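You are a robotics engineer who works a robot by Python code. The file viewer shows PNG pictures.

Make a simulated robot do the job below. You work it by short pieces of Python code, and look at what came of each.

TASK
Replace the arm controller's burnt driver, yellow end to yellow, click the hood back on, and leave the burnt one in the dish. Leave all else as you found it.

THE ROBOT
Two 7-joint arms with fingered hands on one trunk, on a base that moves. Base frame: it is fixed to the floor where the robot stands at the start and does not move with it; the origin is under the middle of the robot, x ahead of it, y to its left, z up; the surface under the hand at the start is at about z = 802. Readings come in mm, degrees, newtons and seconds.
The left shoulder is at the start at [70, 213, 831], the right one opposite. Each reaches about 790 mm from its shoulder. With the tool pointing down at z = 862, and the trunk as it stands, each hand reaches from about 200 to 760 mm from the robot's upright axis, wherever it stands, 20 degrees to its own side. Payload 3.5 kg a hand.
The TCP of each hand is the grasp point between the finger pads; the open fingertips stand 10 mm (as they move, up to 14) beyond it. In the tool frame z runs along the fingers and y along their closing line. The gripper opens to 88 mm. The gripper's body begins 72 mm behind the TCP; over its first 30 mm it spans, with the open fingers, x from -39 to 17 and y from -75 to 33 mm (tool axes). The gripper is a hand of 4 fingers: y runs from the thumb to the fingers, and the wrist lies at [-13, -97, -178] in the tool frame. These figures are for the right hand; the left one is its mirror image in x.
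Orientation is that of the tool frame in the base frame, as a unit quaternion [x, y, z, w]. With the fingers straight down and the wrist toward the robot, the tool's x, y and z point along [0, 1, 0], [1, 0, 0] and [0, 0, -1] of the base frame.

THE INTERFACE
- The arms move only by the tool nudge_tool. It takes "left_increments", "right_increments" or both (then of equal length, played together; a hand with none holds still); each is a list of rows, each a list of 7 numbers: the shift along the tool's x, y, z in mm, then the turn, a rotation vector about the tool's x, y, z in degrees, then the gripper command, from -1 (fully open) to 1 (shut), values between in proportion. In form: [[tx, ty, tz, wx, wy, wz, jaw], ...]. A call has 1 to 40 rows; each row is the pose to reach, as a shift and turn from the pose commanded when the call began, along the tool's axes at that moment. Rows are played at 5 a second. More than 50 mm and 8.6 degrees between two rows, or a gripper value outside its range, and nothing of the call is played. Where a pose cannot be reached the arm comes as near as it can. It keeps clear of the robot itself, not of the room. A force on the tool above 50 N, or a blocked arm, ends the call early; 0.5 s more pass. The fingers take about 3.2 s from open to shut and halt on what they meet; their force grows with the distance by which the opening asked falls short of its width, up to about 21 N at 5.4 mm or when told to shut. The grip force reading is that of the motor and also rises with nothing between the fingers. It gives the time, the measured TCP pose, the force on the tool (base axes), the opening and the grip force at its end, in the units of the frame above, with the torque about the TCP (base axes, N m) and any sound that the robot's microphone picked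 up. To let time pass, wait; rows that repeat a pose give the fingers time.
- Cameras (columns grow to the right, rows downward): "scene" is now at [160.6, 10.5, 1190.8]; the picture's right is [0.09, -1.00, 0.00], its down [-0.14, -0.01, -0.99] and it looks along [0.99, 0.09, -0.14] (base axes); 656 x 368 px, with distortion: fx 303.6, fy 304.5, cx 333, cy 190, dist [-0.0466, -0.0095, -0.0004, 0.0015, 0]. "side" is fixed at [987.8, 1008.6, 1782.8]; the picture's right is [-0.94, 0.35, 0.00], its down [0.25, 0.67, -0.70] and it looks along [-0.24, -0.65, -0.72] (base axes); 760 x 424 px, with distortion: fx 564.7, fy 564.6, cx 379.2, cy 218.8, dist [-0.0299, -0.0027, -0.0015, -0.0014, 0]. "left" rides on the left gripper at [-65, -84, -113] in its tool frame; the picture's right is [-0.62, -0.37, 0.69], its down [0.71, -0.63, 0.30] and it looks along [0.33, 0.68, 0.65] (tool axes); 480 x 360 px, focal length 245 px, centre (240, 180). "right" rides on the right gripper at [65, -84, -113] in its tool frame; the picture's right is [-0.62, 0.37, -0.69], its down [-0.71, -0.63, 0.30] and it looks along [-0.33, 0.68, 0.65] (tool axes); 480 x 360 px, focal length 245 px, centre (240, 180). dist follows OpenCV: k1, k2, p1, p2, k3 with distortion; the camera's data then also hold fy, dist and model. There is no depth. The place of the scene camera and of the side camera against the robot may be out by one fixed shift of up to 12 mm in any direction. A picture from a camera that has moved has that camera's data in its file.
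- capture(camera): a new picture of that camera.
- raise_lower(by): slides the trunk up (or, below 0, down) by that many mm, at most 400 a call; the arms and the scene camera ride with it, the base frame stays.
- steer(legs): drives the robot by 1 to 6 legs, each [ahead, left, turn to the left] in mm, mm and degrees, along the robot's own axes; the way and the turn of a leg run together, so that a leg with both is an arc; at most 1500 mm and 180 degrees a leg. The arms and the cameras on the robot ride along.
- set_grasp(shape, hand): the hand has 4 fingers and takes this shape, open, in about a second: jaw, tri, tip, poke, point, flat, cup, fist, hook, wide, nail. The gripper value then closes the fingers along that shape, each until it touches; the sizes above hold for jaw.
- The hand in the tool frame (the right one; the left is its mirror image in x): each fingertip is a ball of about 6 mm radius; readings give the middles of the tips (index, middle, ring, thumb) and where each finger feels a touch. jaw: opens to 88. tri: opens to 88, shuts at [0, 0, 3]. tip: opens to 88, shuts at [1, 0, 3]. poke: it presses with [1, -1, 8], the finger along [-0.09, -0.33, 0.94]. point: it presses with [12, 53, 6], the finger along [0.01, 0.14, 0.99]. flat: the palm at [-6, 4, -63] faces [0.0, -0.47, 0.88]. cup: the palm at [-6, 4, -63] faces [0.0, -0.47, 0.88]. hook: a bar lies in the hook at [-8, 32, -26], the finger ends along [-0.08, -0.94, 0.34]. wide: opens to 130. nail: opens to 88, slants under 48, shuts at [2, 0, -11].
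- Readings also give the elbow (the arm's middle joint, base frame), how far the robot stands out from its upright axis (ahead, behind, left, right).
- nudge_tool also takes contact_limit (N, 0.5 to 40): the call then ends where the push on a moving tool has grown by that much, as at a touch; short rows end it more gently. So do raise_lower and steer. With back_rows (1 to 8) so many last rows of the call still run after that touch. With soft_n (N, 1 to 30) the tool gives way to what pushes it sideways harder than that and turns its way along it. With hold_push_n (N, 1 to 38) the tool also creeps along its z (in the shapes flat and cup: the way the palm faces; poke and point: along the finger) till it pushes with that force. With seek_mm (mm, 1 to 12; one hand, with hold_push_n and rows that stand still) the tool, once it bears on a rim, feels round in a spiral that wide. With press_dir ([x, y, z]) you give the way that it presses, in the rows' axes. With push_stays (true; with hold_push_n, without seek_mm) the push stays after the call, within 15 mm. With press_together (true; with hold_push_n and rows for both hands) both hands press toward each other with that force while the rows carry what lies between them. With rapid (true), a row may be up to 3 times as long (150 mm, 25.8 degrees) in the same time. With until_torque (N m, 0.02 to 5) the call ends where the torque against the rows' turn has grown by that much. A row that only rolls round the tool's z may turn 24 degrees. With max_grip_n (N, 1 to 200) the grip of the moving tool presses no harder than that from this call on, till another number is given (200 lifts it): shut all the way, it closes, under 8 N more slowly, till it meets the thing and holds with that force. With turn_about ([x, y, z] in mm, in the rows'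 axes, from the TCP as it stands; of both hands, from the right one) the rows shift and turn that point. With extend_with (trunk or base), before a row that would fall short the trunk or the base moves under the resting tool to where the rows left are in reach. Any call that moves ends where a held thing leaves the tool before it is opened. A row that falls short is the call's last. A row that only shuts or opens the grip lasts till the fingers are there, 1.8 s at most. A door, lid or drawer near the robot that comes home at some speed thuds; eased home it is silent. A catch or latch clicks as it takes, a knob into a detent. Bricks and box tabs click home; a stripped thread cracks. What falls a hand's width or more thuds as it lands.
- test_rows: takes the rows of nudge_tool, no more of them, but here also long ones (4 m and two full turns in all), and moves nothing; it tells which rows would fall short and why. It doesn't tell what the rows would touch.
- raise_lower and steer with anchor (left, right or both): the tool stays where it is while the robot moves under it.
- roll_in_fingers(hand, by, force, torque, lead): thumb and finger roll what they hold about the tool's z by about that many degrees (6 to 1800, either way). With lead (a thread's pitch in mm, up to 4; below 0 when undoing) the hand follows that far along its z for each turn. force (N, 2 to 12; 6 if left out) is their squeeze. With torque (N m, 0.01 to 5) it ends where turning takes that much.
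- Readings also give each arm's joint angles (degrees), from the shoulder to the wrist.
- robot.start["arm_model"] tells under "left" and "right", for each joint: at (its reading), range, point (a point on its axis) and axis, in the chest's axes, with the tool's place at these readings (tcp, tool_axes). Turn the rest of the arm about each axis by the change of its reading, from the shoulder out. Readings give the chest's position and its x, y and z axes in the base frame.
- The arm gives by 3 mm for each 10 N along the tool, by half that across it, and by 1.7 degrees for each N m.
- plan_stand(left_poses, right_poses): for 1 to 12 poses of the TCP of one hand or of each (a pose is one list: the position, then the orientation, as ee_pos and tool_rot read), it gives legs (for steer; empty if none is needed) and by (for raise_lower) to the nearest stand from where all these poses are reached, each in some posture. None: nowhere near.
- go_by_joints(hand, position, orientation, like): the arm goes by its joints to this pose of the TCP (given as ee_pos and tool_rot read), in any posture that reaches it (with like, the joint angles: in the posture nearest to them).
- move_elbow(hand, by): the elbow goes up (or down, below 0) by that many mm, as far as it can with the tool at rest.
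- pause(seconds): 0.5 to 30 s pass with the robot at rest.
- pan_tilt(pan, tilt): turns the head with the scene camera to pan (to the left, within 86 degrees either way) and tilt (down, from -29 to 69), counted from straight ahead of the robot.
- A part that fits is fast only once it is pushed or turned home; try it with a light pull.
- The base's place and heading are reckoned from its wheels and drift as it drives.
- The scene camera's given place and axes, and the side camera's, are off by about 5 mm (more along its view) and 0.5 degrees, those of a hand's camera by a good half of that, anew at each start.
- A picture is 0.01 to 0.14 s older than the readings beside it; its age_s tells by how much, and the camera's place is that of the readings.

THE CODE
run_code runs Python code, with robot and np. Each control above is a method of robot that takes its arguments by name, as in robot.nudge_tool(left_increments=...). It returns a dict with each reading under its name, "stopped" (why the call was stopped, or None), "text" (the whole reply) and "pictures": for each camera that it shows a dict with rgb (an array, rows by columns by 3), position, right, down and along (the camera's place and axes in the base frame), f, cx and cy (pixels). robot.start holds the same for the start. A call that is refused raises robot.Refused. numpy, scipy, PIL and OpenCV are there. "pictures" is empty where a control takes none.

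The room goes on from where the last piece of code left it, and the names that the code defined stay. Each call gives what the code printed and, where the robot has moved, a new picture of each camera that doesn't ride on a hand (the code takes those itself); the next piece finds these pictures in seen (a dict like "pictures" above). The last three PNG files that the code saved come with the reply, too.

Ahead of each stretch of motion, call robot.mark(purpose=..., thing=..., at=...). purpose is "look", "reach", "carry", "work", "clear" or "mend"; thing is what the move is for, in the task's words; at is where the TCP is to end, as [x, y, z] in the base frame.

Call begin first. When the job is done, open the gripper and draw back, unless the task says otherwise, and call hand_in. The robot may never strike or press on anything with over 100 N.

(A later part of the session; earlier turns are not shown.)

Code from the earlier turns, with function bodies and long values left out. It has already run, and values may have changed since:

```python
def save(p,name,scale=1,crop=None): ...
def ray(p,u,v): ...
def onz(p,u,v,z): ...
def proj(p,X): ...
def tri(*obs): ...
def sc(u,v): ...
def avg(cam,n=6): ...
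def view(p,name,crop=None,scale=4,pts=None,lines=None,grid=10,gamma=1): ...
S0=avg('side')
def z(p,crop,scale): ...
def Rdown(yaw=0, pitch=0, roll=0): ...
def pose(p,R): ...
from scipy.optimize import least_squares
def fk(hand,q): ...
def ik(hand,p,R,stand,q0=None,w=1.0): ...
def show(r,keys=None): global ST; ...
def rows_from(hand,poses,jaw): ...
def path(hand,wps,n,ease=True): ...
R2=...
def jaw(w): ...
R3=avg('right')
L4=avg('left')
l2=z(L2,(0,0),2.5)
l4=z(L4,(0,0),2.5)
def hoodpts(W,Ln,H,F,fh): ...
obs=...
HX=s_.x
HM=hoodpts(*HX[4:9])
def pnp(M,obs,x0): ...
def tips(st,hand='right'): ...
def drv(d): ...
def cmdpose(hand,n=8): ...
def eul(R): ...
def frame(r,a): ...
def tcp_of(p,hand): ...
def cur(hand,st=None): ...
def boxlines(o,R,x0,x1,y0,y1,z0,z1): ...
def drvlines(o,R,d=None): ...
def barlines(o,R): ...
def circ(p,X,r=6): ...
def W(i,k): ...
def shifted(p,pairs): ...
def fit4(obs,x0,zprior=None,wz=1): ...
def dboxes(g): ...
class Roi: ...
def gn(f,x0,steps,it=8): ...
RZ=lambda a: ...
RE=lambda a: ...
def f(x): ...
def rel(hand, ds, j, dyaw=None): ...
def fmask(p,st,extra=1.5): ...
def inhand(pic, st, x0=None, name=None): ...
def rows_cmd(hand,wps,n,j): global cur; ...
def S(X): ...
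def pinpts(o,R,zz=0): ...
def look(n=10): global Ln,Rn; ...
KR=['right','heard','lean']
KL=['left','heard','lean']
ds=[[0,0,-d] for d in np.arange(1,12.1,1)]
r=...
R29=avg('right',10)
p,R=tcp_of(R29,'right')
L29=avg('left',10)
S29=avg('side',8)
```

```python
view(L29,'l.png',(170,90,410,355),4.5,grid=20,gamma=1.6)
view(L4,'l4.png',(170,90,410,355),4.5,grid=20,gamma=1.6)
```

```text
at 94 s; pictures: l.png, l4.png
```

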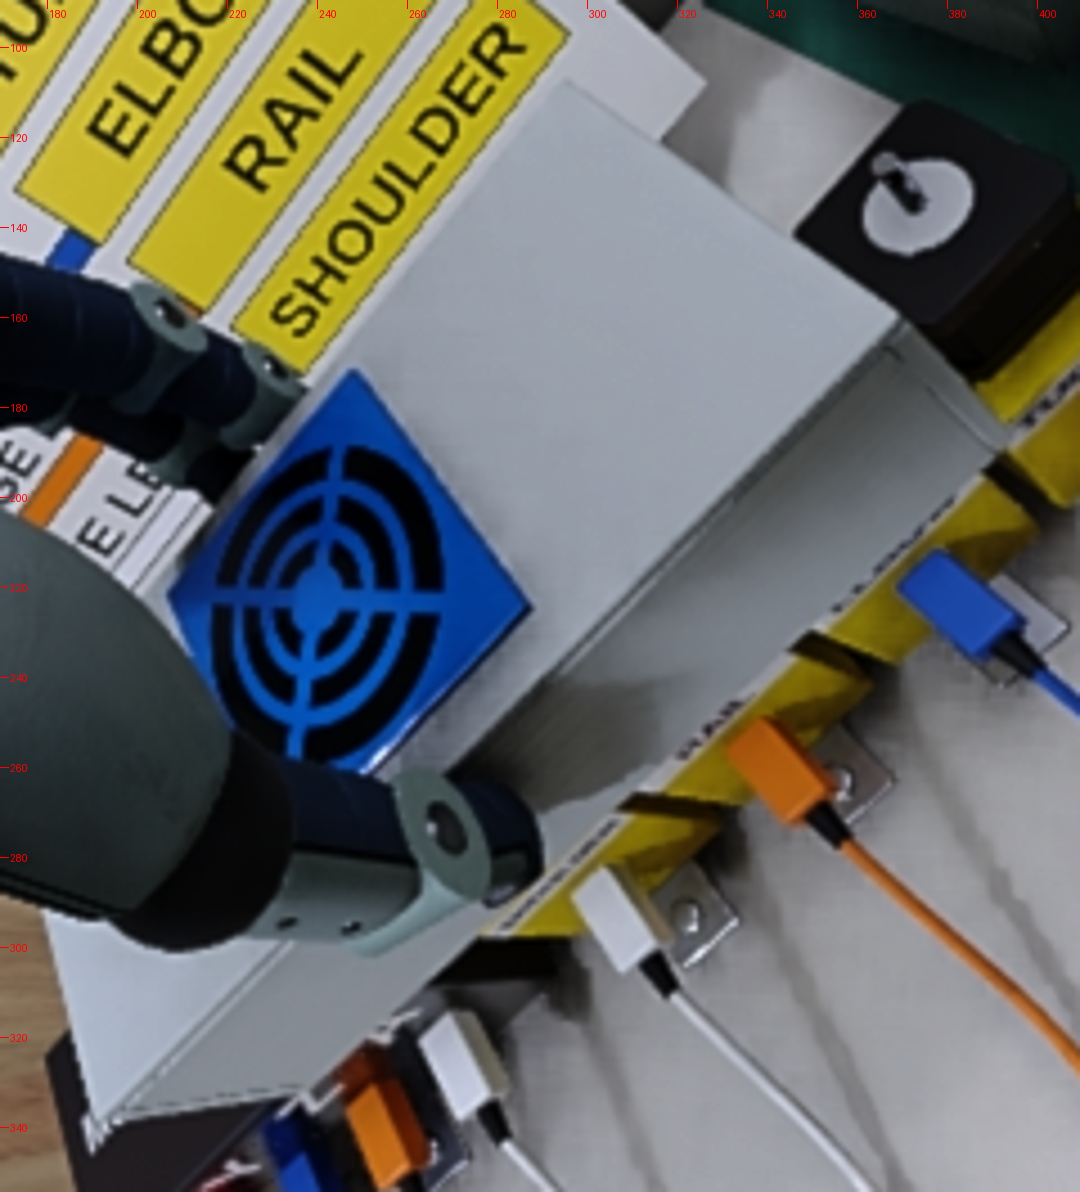

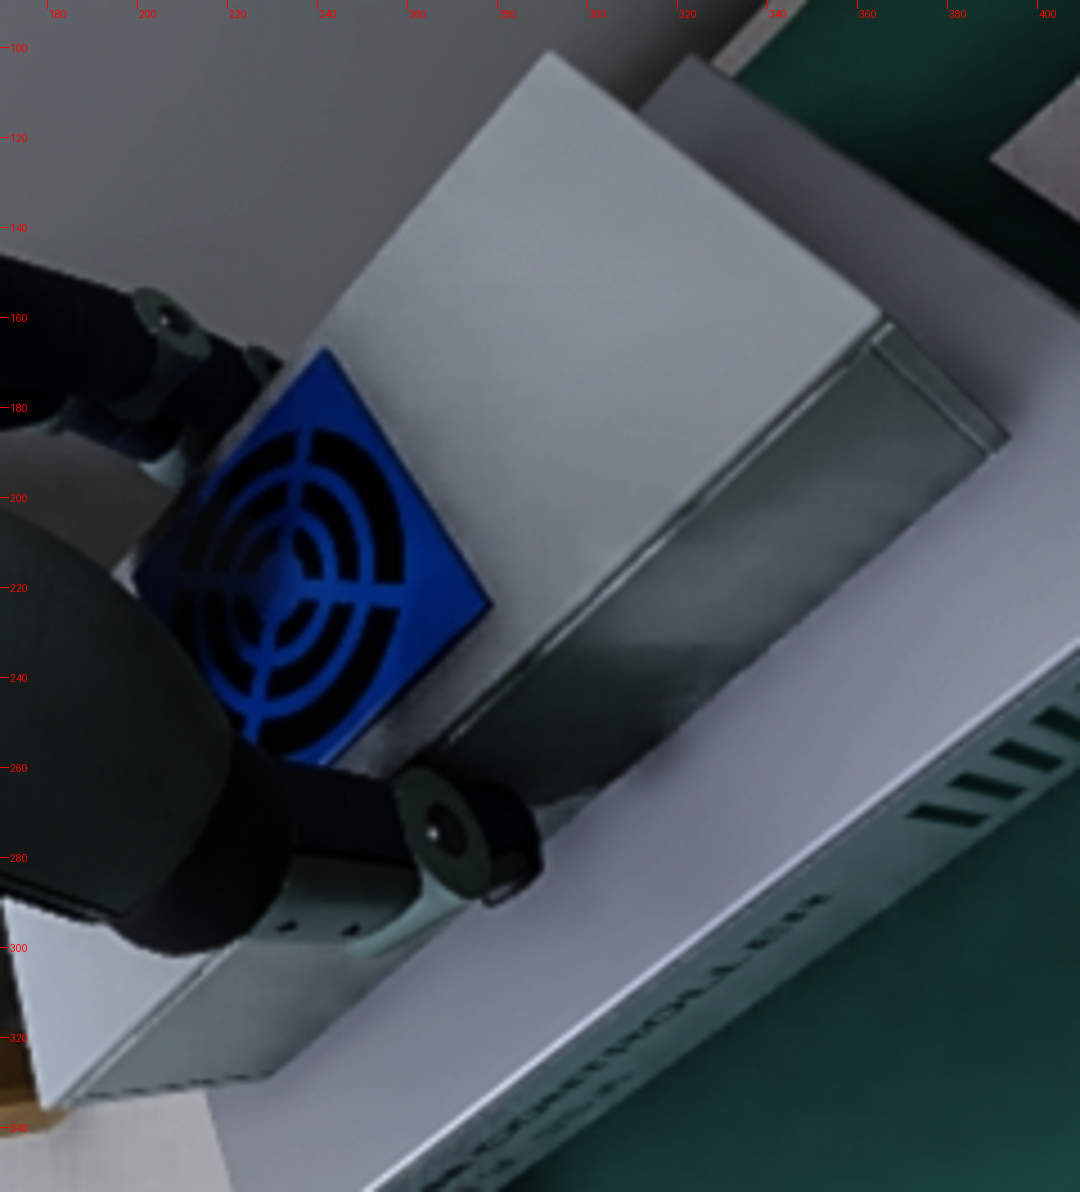

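```python
a=z(L29,(170,90),4.5);b=z(L4,(170,90),4.5)
oA=[('fr',a(565,77)),('nr',a(900,315)),('nl',a(104,1122)),('nrb',a(1012,443)),('nlb',a(310,1094)),('f1',a(353,367)),('f2',a(529,605)),('f4',a(166,596))]
oB=[('fr',b(549,49)),('nr',b(884,315)),('nl',b(45,1109)),('nrb',b(1012,437)),('nlb',b(272,1078)),('f1',b(325,346)),('f2',b(489,604)),('f4',b(131,576))]
xA,eA=pnp(HM,oA,[795,615,1040,0,0,-7]);xB,eB=pnp(HM,oB,[930,346,890,0,0,-3.5]);print(xA,eA,xB,eB)
pA,RA=tcp_of(L29,'left');pB,RB_=tcp_of(L4,'left');print(pB,eul(RB_))
Rd=RE(xB[3:])@RE(xA[3:]).T
PT=xB[:3]+Rd@(pA-xA[:3]);RT=Rd@RA;print('target',PT,eul(RT))
Rw=Rdown(4)
rr=rows_cmd('right',[([860,341,938],Rdown(-5)),([750,295,950],Rdown(0)),([722,212,950],Rw)],14,np.linspace(jaw(45),-1,14))
lr=rows_cmd('left',[([870,460,1015],Rdown(-8)),(PT+[-4,14,88],RT),(PT+[0,0,42],RT)],18,1)
rr2=rr+[rr[-1]]*12;lr2=[[0,0,0,0,0,0,1]]*8+lr
t=robot.test_rows(left_increments=lr2,right_increments=rr2)['text'];print(t)
if 'every row' in t and np.linalg.norm(PT-[931,345.5,883])<5:
    robot.mark(purpose='carry',thing='hood',at=[float(v) for v in PT])
    r=robot.nudge_tool(left_increments=lr2,right_increments=rr2); show(r,KL+['right_ee'])
    L30=avg('left',10);R30=avg('right',10);p,R=tcp_of(L30,'left');print(p,eul(R),p-PT)
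    view(L30,'l.png',None,2.5,grid=20);view(R30,'r.png',(80,0,300,170),5,grid=20)
```

```text
[ 795.06  617.2  1041.28    0.05   -0.06   -7.16] 1.2238148549459709 [928.86 344.23 893.2   -0.25  -0.1   -3.5 ] 0.5254291393038102
[930.39 344.84 877.25] [ 0.07  0.23 -3.62]
target [930.4  344.51 884.7 ] [-0.54  0.18 -6.16]
every row is in reach
left fingertips at the last pose, as now bent (base frame): [[964.0, 333.0, 922.0], [964.0, 348.0, 924.0], [930.0, 366.0, 982.0], [899.0, 348.0, 923.0]]
right fingertips at the last pose, as now bent (base frame): [[748.0, 214.0, 947.0], [720.0, 205.0, 990.0], [717.0, 191.0, 997.0], [695.0, 210.0, 947.0]]
stopped None
left_ee_pos: [930.8, 343.4, 926.9]
left_tool_rot: [0.746, 0.666, -0.006, 0.001]
left_contact_force: [-0.5, 0.3, -0.8]
left_torque: [-0.04, 0.0, 0.03]
left_finger_gap: 56.4
left_grip_force: 17.8
left_shape: tri
left_fingertips: [[-8.5, 34.7, 5.0], [8.0, 32.7, 3.4], [20.8, -2.7, -54.8], [-1.6, -31.0, 2.6]]
left_touch: [[-7.6, 31.1, 3.9], [7.9, 29.7, 3.4], -, [-1.3, -27.4, 3.0]]
left_joint angles: [116.2, -9.8, 18.7, 83.7, 24.7, 3.8, 15.3]
left_elbow: [691.1, 485.8, 1334.3]
right_ee_pos: [721.6, 212.4, 949.6]
left joints allow a turn about the tool's z of: [110.0, -50.0]
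trunk travel left (down, up): [-794.0, 46.0]
[928.47 344.92 928.17] [-0.63  0.36 -6.5 ] [-1.94  0.41 43.47]
at 105 s; pictures: scene, side, l.png, r.png
```

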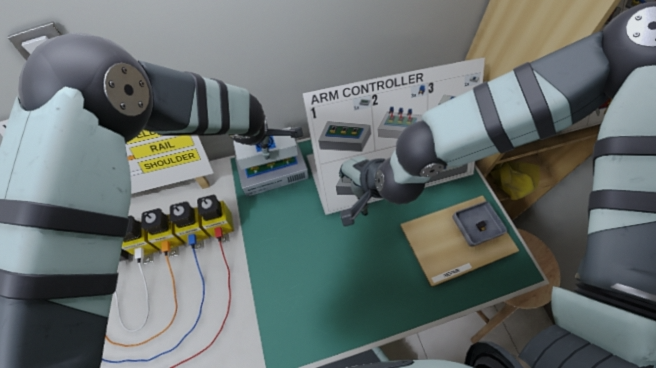

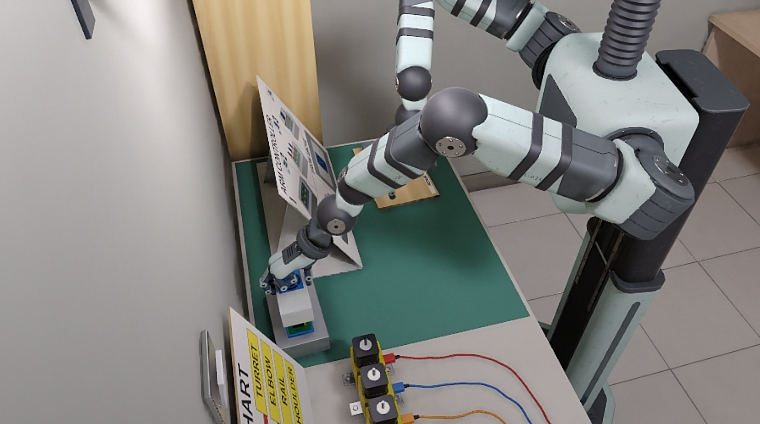

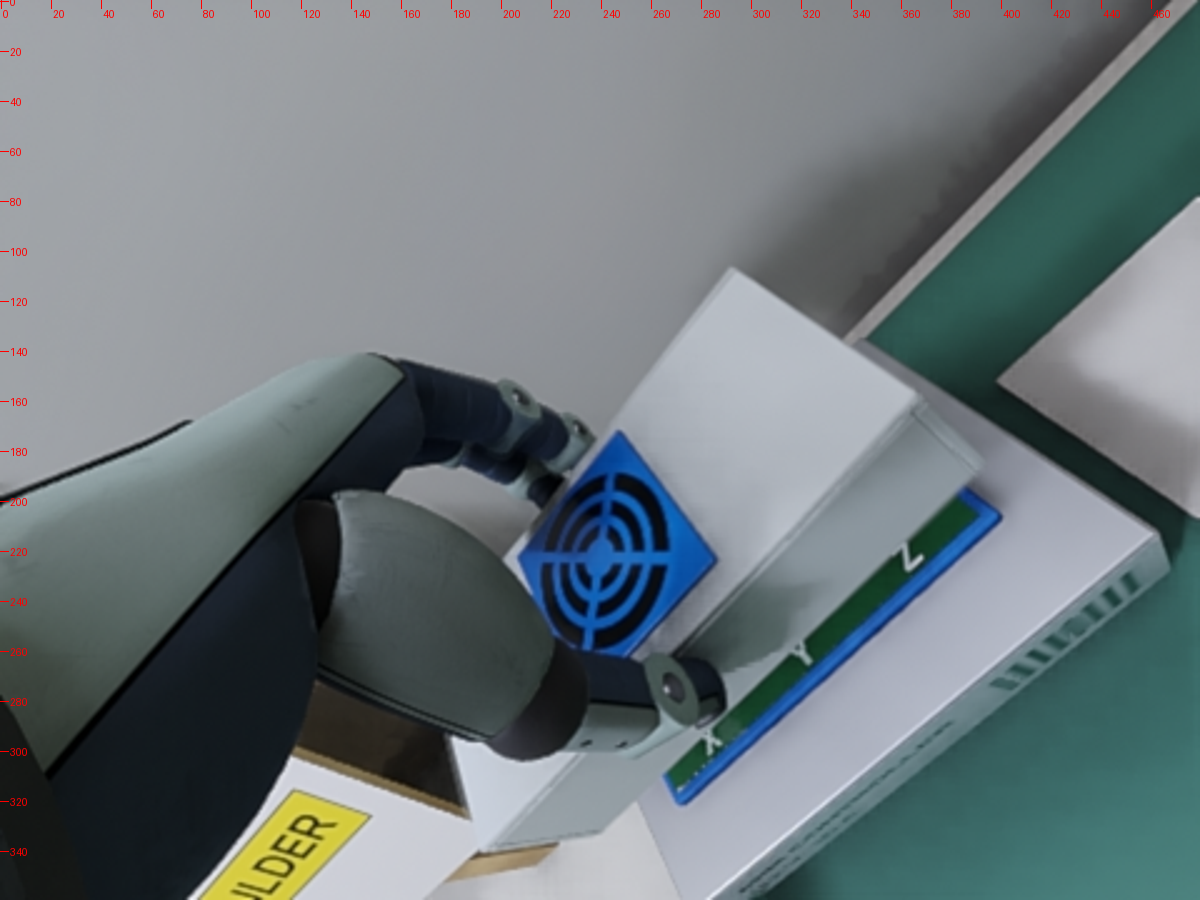

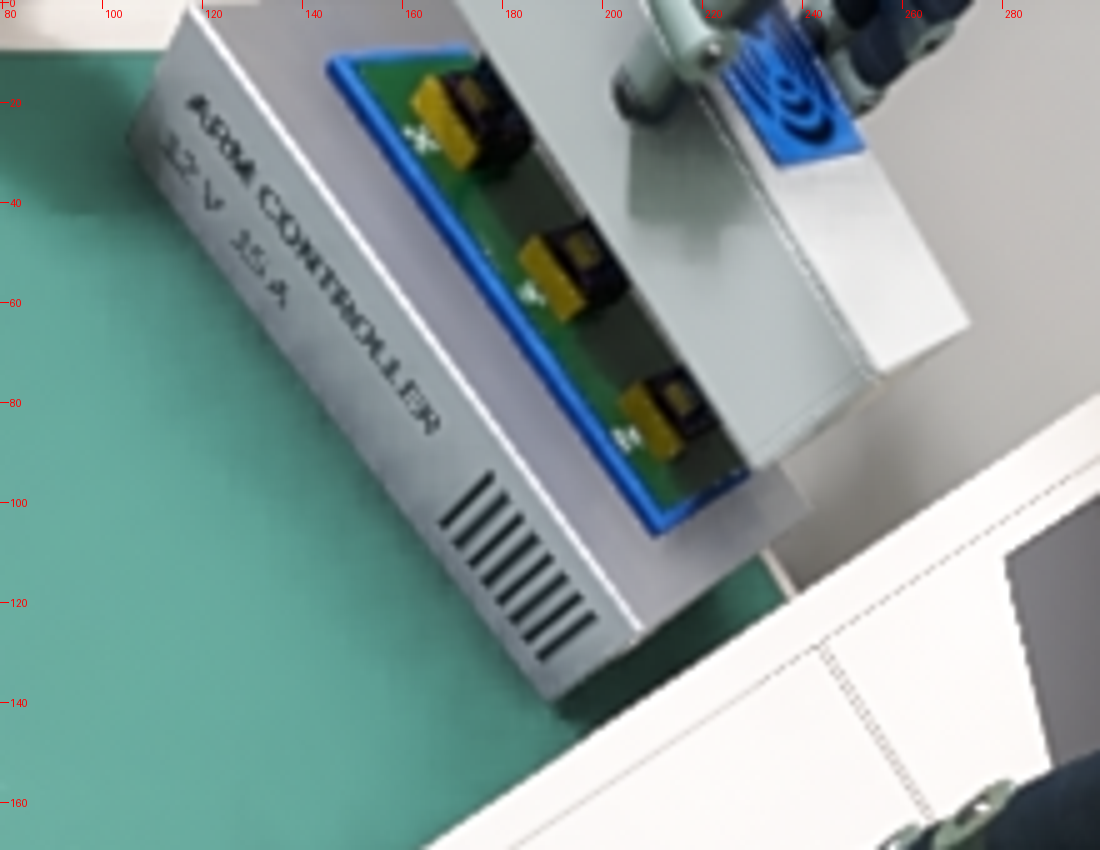

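```python
a=z(L30,(0,0),2.5)
oC=[('fr',a(732,266)),('nr',a(921,394)),('nl',a(481,850)),('nrb',a(983,468)),('nlb',a(599,833)),('f1',a(619,430)),('f2',a(717,560)),('f4',a(517,557))]
xC,e=pnp(HM,oC,[930,346,935,0,0,-3.5]);print(xC,e,xC-xB)
zt=xB[2]-HX[6]
ref=np.array([onz(*l4(808,255),zt),onz(*l4(1154,485),zt)]);now=np.array([onz(*a(864,336),zt),onz(*a(1158,531),zt)]);print(ref,now-ref)
err=(xC-xB)[:2]-(now-ref).mean(0)[:2];print('err',err)
print('rim',onz(*a(1003,518),zt),onz(*a(682,806),zt))
dz=xC[2]-xB[2]-10
if np.linalg.norm(err)<4:
    ts=(.1,.28,.5,.72,.88,.97,1)
    r=robot.nudge_tool(left_increments=rel('left',[np.r_[-0.6*err*min(1,2*t),-dz*t] for t in ts],1,[-(xC[5]-xB[5])*min(1,2*t) for t in ts]),contact_limit=3); show(r,KL)
    L31=avg('left',10);R31=avg('right',10);p,R=tcp_of(L31,'left');print(p,eul(R),p-PT)
    view(L31,'l.png',(170,90,480,360),4,grid=20,gamma=1.4);view(R31,'r.png',(110,0,280,140),6.5,grid=20)
```

```text
[927.18 344.84 937.07  -0.54   0.07  -3.28] 1.6651639665663254 [-1.68  0.61 43.87 -0.29  0.18  0.22]
[[972.8  257.26 852.82]
 [874.48 262.45 852.82]] [[-2.4   0.45  0.  ]
 [-1.9   1.48  0.  ]]
err [ 0.47 -0.35]
rim [898.39 281.34 852.82] [906.83 415.73 852.82]
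stopped None
left_ee_pos: [929.9, 344.5, 893.7]
left_tool_rot: [0.746, 0.666, -0.006, 0.001]
left_contact_force: [0.7, -0.7, -0.9]
left_torque: [0.0, 0.02, 0.02]
left_finger_gap: 59.3
left_grip_force: 18.3
left_shape: tri
left_fingertips: [[-5.2, 35.5, 5.7], [8.0, 32.7, 3.4], [20.8, -2.7, -54.8], [-0.2, -31.1, 2.7]]
left_touch: [[-7.6, 31.4, 3.5], [8.8, 29.8, 2.6], -, [0.2, -28.3, 2.7]]
left_joint angles: [110.7, -10.6, 17.4, 80.3, 24.2, 6.0, 15.2]
left_elbow: [698.8, 476.6, 1306.3]
left joints allow a turn about the tool's z of: [100.0, -40.0]
trunk travel left (down, up): [-794.0, 46.0]
[929.8  344.47 893.15] [-0.71  0.24 -6.41] [-0.6  -0.04  8.45]
at 114 s; pictures: scene, side, l.png, r.png
```

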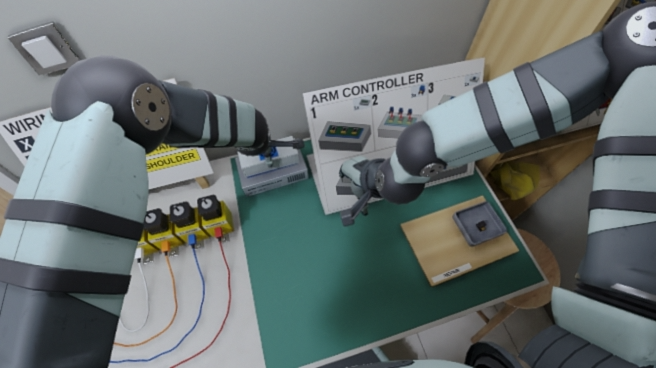

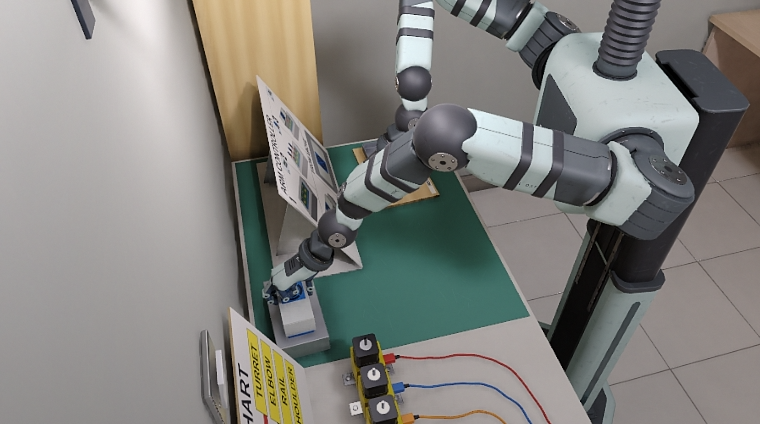

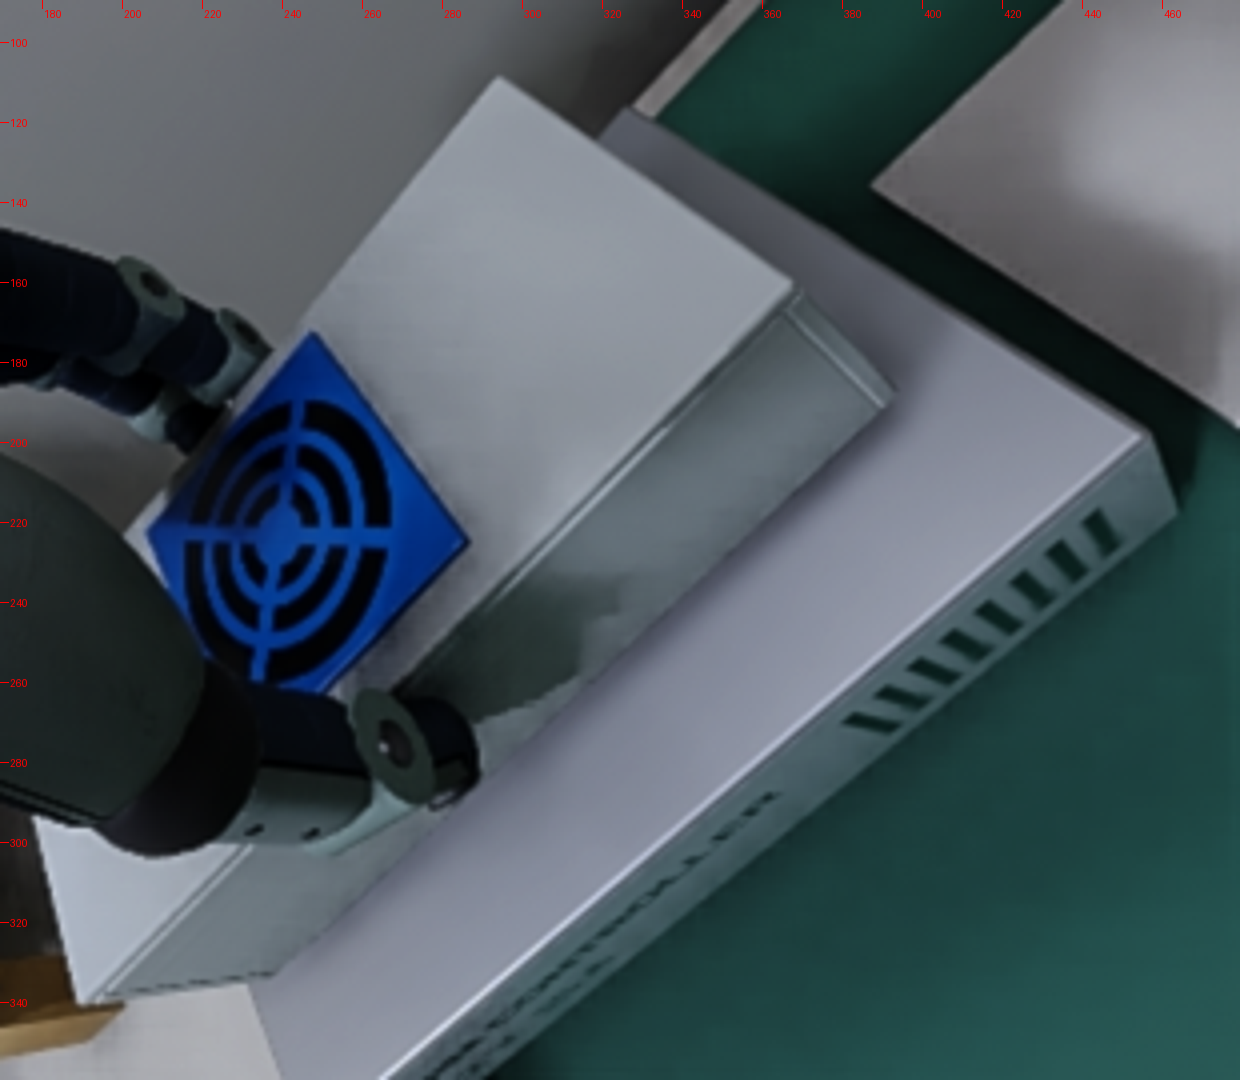

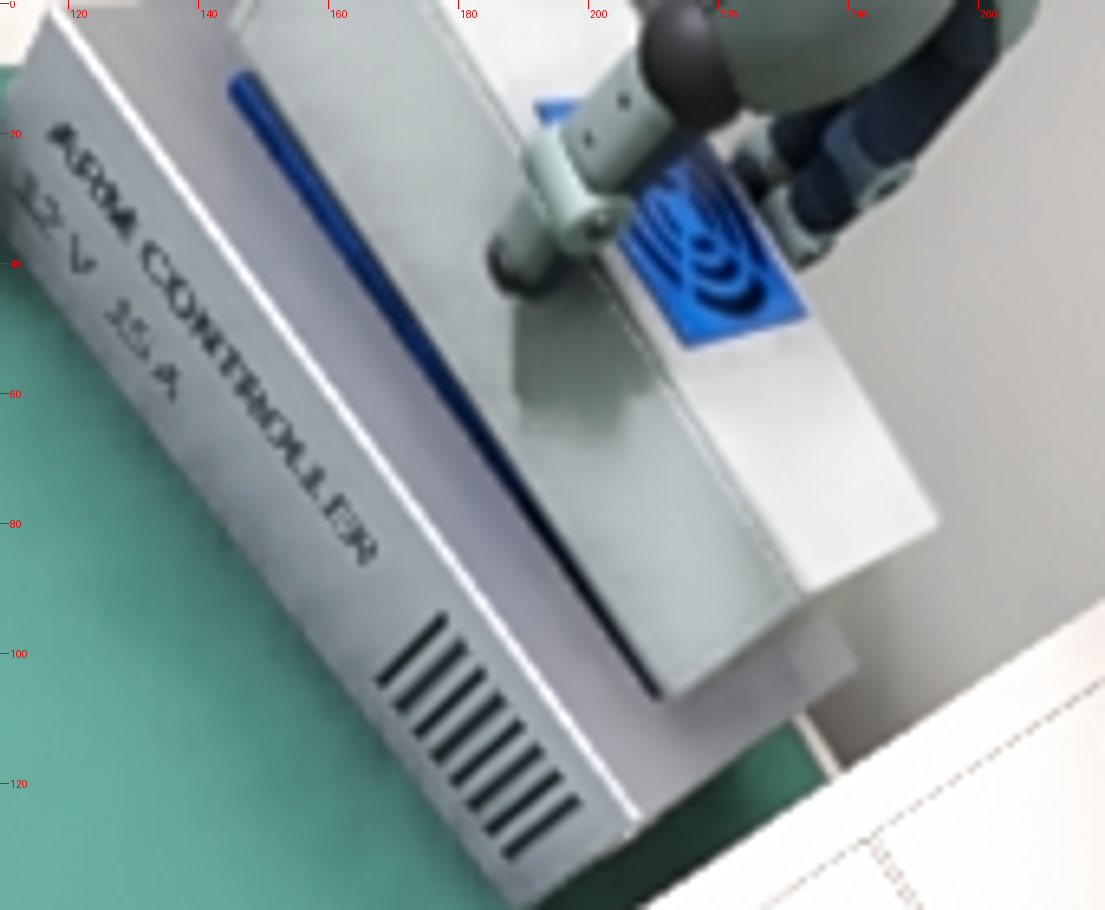

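```python
a=z(L31,(170,90),4);b=z(R31,(110,0),6.5);c=z(R30,(80,0),5)
oC=[('fr',a(498,74)),('nr',a(797,283)),('nl',a(82,1006)),('nrb',a(901,391)),('nlb',a(278,975)),('f1',a(313,329)),('f2',a(467,539)),('f4',a(146,533))]
xC,e=pnp(HM,oC,[930,346,900,0,0,-3.5]);print(xC,e,xC-xB)
now=np.array([onz(*a(629,104),zt),onz(*a(1148,431),zt)]);print(now-ref)
print('err',(xC-xB)[:2]-(now-ref).mean(0)[:2])
def yawof(P0,P1): d=P1-P0;return -np.degrees(np.arctan2(d[0],d[1]))
print('box front edge yaw now',yawof(now[1],onz(*a(385,1078),zt)),'ref',yawof(ref[1],onz(*l4(617,899),zt)))
print('hood bottom yaw now',yawof(onz(*a(901,391),zt+8.5),onz(*a(278,975),zt+8.5)),'ref',yawof(onz(*l4(987,467),zt),onz(*l4(578,822),zt)))
print('R rim',onz(*b(226,90),850),onz(*b(657,702),850),'hood',onz(*b(226,36),858.5),onz(*b(672,702),858.5))
```

```text
[927.89 344.63 902.23  -0.49   0.35  -3.59] 0.792435109839829 [-0.97  0.4   9.02 -0.24  0.46 -0.08]
[[-1.36  0.84  0.  ]
 [-0.6   1.44  0.  ]]
err [ 0.01 -0.74]
box front edge yaw now -3.3042686006985442 ref -3.355191875506577
hood bottom yaw now -3.340269308979442 ref -3.251889626686864
R rim [912.11 410.82 850.  ] [905.06 277.21 850.  ] hood [910.65 414.63 858.5 ] [898.14 275.22 858.5 ]
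at 114 s; pictures: none, as the robot has not moved
```

```python
oR=[('fr',b(940,522)),('nr',b(812,592)),('nrb',b(672,702)),('nlb',b(226,36)),('f1',b(808,315)),('f2',b(690,348)),('f3',b(532,103))]
xR,e=pnp(HM,oR,[930,346,900,0,0,-3.5]);print(xR,e)
print('top front edge',yawof(onz(*b(812,592),899),onz(*b(438,0),899)),'box edge',yawof(onz(*b(640,822),850),onz(*b(50,10),850)))
def hl(x): return boxlines(x[:3],RE(x[3:]),-HX[4]/2,HX[4]/2,-HX[5]/2,HX[5]/2,-HX[6],0)
R31s=shifted(R31,[(xC[:3]+RE(xC[3:])@HM[k],o) for k,o in oR])
view(R31s,'r.png',(130,0,265,120),8,grid=20,lines=hl(xC),gamma=1.8)
view(R31,'r2.png',(130,0,265,120),8,grid=20,gamma=1.8)
S31=avg('side',10);view(S31,'s.png',(250,255,350,370),9)
```

```text
[932.59 342.11 899.38   0.2    0.37  -4.54] 0.3438308474260623
top front edge -5.5864410309916215 box edge -2.7666997177321377
[[0.28, 2.51], [0.33, 2.13], [-0.03, 1.4], [3.91, 2.35], [1.08, 3.07], [1.63, 2.83], [2.3, 2.94]]
at 117 s; pictures: r.png, r2.png, s.png
```

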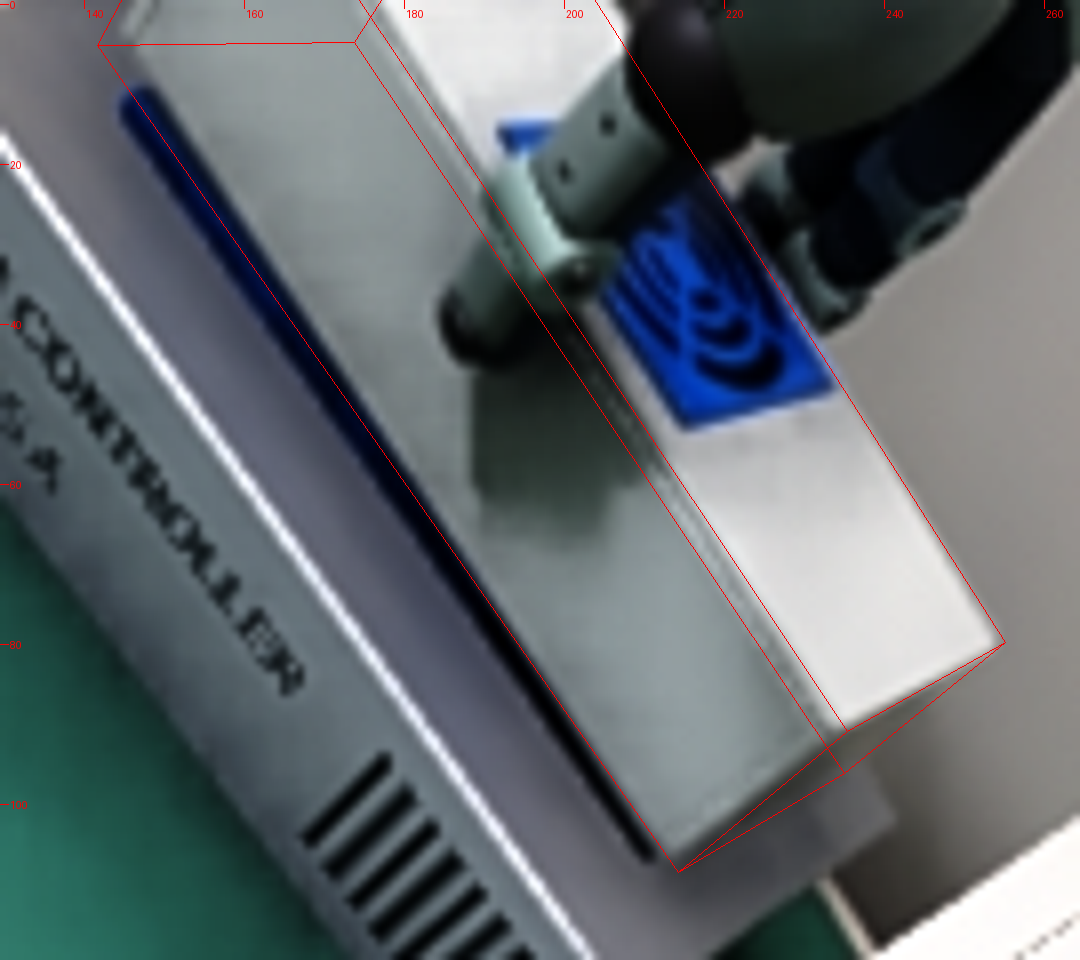

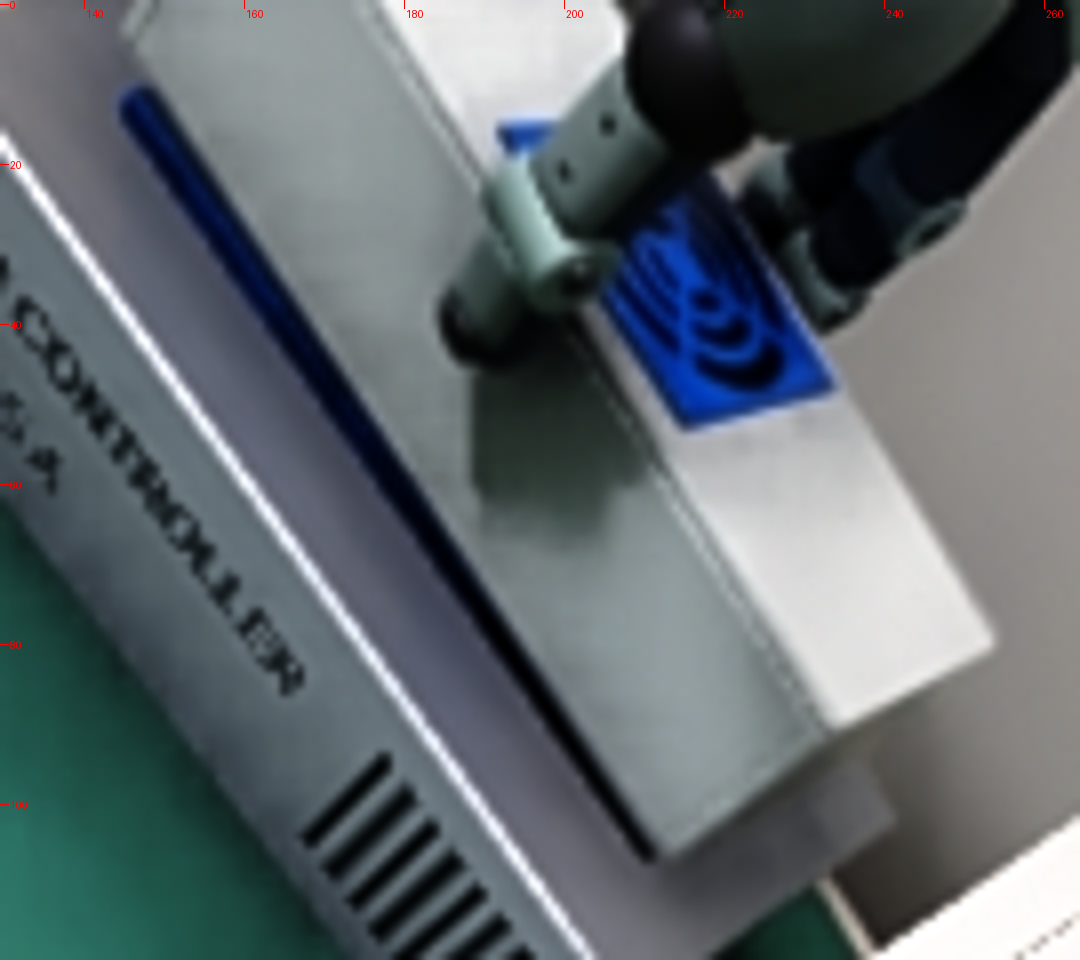

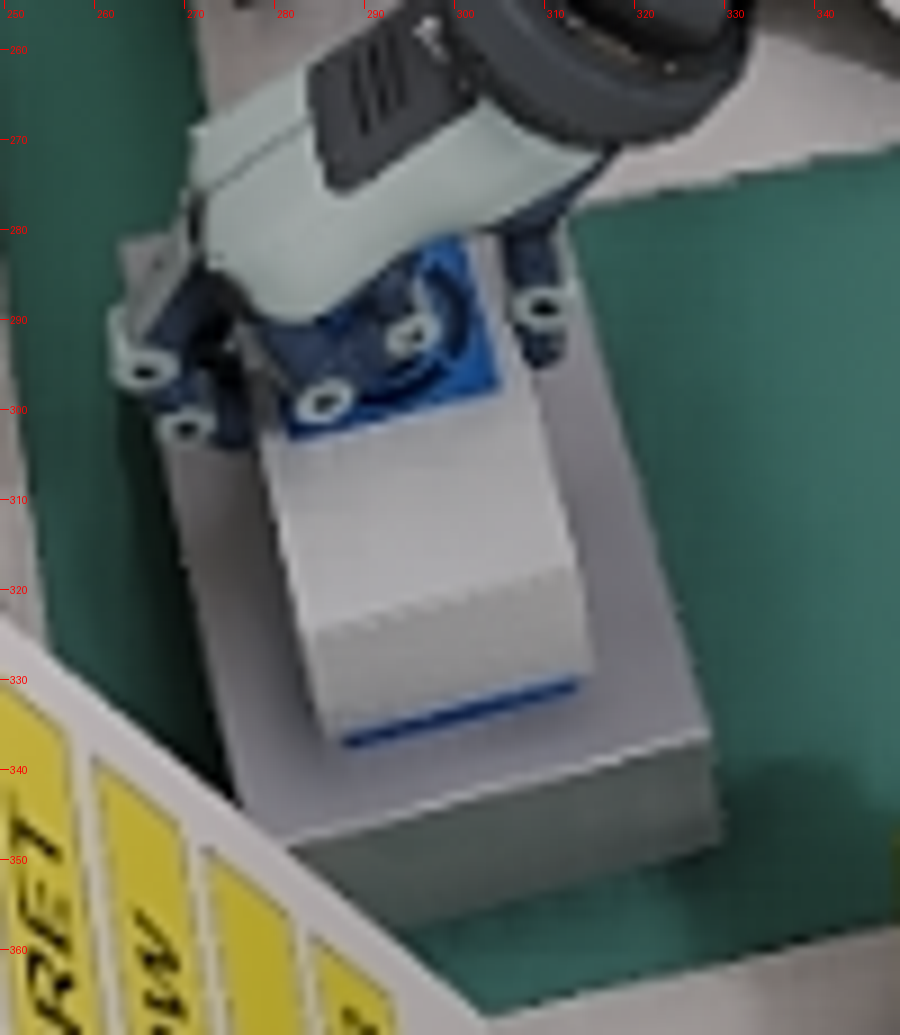

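```python
s0=z(S0,(250,255),9);s1=z(S31,(250,255),9);r2=z(R2,(0,0),2.5);r3=z(R3,(60,0),5);b8=z(R31,(130,0),8);l30=z(L30,(0,0),2.5)
fixed=[('S','b_nl',s0(710,735)),('S','b_nr',s0(542,143)),('S','b_fr',s0(120,242)),('S','nl',s0(582,592)),('S','fl',s0(313,660)),('S','nr',s0(448,98)),('S','fr',s0(195,157)),('S','f3',s0(508,423)),('S','f4',s0(298,477)),('S','f1',s0(256,305)),('S','f2',s0(462,256)),('S','r_nl',s0(578,689)),('S','r_fl',s0(344,750)),
('L2','b_fr',l2(877,307)),('L2','b_nr',l2(1186,517)),('L2','b_nl',l2(677,890))]+[('L2',k,o) for k,o in obs[:8]]+[('L4',k,o) for k,o in oB]+[('L4','b_fr',l4(808,255)),('L4','b_nr',l4(1154,485)),
('L31','b_fr',a(629,104)),('L31','b_nr',a(1148,431)),('R31','b_nr',b(643,824)),('R31','b_nl',b(48,8)),('R31','b_fr',b(861,664)),('R31','r_nl',b8(117,110)),('R31','r_nr',b8(650,868))]
mov=[('L31',k,o) for k,o in oC]+[('R31',k,o) for k,o in oR]+[('S','nl',s1(575,563)),('S','fl',s1(308,630)),('S','f3',s1(502,390)),('S','f4',s1(289,442))]
cams=['S','L2','L4','L31','R31']
def f(x):
    M=hoodpts(*x[6:11]);H=x[8];Wb,Lb,Wr,Lr=x[11:15];P_={k:np.array(v)+[0,0,H] for k,v in M.items()}
    for n,(i,j) in dict(nl=(-1,1),nr=(-1,-1),fl=(1,1),fr=(1,-1)).items(): P_['b_'+n]=np.array([i*Wb/2,j*Lb/2,0]);P_['r_'+n]=np.array([i*Wr/2,j*Lr/2,0])
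    O=np.array([931,343,850.]);Rw_=RZ(-3.25);C_={c_:x[15+6*i:21+6*i] for i,c_ in enumerate(cams)}
    def pr(c_,o,X):
        d=C_[c_];X=O+Rw_@X+d[:3];X=O+RE(d[3:])@(X-O);return (proj(o[0],X)[0]-o[1:])*(2 if c_=='S' else 1)
    e=[pr(c_,o,P_[k]) for c_,k,o in fixed]+[pr(c_,o,x[:3]+RE(x[3:6])@P_[k]) for c_,k,o in mov]
    e+=[C_[c_]*np.array([.03]*3+[.8]*3) for c_ in cams]+[(C_[c_]-C_['L4'])*np.array([.3]*3+[3]*3) for c_ in('L2','L31')]
    return np.concatenate(e)
s_=least_squares(f,np.r_[0,0,9,0,0,0,HX[4:9],100,170,53,135,np.zeros(30)]);print(s_.x[:6],s_.x[6:15]);print(s_.x[15:].reshape(5,6));print(np.abs(s_.fun).max(),s_.fun[2*len(fixed):2*len(fixed)+2*len(mov)].reshape(-1,2).T)
L32=avg('left',4);print(np.abs(L32['rgb'].astype(float)-L31['rgb'])[170:265,205:290].mean())
```

```text
[-0.45 -0.62  9.6   0.25  0.22 -0.19] [ 56.86 137.78  40.59  45.33   2.05  97.91 167.2   49.94 131.49]
[[-13.52  -6.32   6.27  -0.22   0.04   0.02]
 [ -4.55   1.46   2.83  -0.28   0.    -0.18]
 [ -3.07   0.4    3.83  -0.2    0.01  -0.14]
 [ -3.63   1.46   3.25  -0.31   0.05  -0.05]
 [ -1.46  -0.97   1.79   0.07  -0.4   -0.05]]
1.3533149008872556 [[ 0.41 -0.16  0.23 -0.3  -0.78 -0.05  0.52  0.02  0.48  0.64  0.88 -0.62
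   0.27  0.04  0.25  0.61 -0.79  0.21  0.36]
 [ 0.2  -0.15 -0.42  0.61  0.36 -0.    0.22 -0.23 -0.62  0.14  0.13  0.49
  -0.56  0.16  0.51  0.07  0.42 -0.1  -0.16]]
6.6700103199174405
at 120 s; pictures: none, as the robot has not moved
```

```python
robot.mark(purpose='work',thing='hood',at=[930.4,345,883])
p0,R_=cur('left')
rows=[]
for d in np.arange(1,13.1,1):
    k=min(1,d/2);rows.append([float(v) for v in np.r_[R_.T@[.45*k,.6*k,-d],R_.T@(np.array([-.4,-.15,.3])*k),1]])
r=robot.nudge_tool(left_increments=rows,contact_limit=6); show(r,KL)
def lookh():
    global Ln,Rn,Sn
    Ln=avg('left',4);Rn=avg('right',4);Sn=avg('side',4);p,R=tcp_of(Ln,'left');print(p,eul(R),p-PT)
    view(Ln,'l.png',(170,90,480,360),4,grid=20,gamma=1.4);view(Rn,'r.png',(130,0,265,120),8,grid=20,gamma=1.6);view(Sn,'s.png',(250,255,350,370),9)
lookh()
```

```text
stopped None
left_ee_pos: [929.8, 347.0, 882.9]
left_tool_rot: [0.742, 0.671, -0.004, 0.007]
left_contact_force: [-0.1, 0.5, 4.2]
left_torque: [0.03, 0.07, 0.05]
left_finger_gap: 59.4
left_grip_force: 17.8
left_shape: tri
left_fingertips: [[-6.7, 34.3, 5.3], [6.8, 33.4, 2.9], [20.8, -2.7, -54.8], [-0.1, -32.2, 3.0]]
left_touch: [[-8.6, 29.8, 4.9], [6.8, 29.7, 2.5], -, [-0.3, -27.5, 3.8]]
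left_joint angles: [108.7, -10.9, 17.0, 79.2, 24.5, 7.3, 15.9]
left_elbow: [699.8, 478.0, 1299.6]
left joints allow a turn about the tool's z of: [100.0, -40.0]
trunk travel left (down, up): [-794.0, 46.0]
heard: snap
[932.67 345.42 883.95] [-0.79 -0.23 -5.83] [ 2.26  0.91 -0.75]
at 126 s; pictures: scene, side, l.png, r.png, s.png
```

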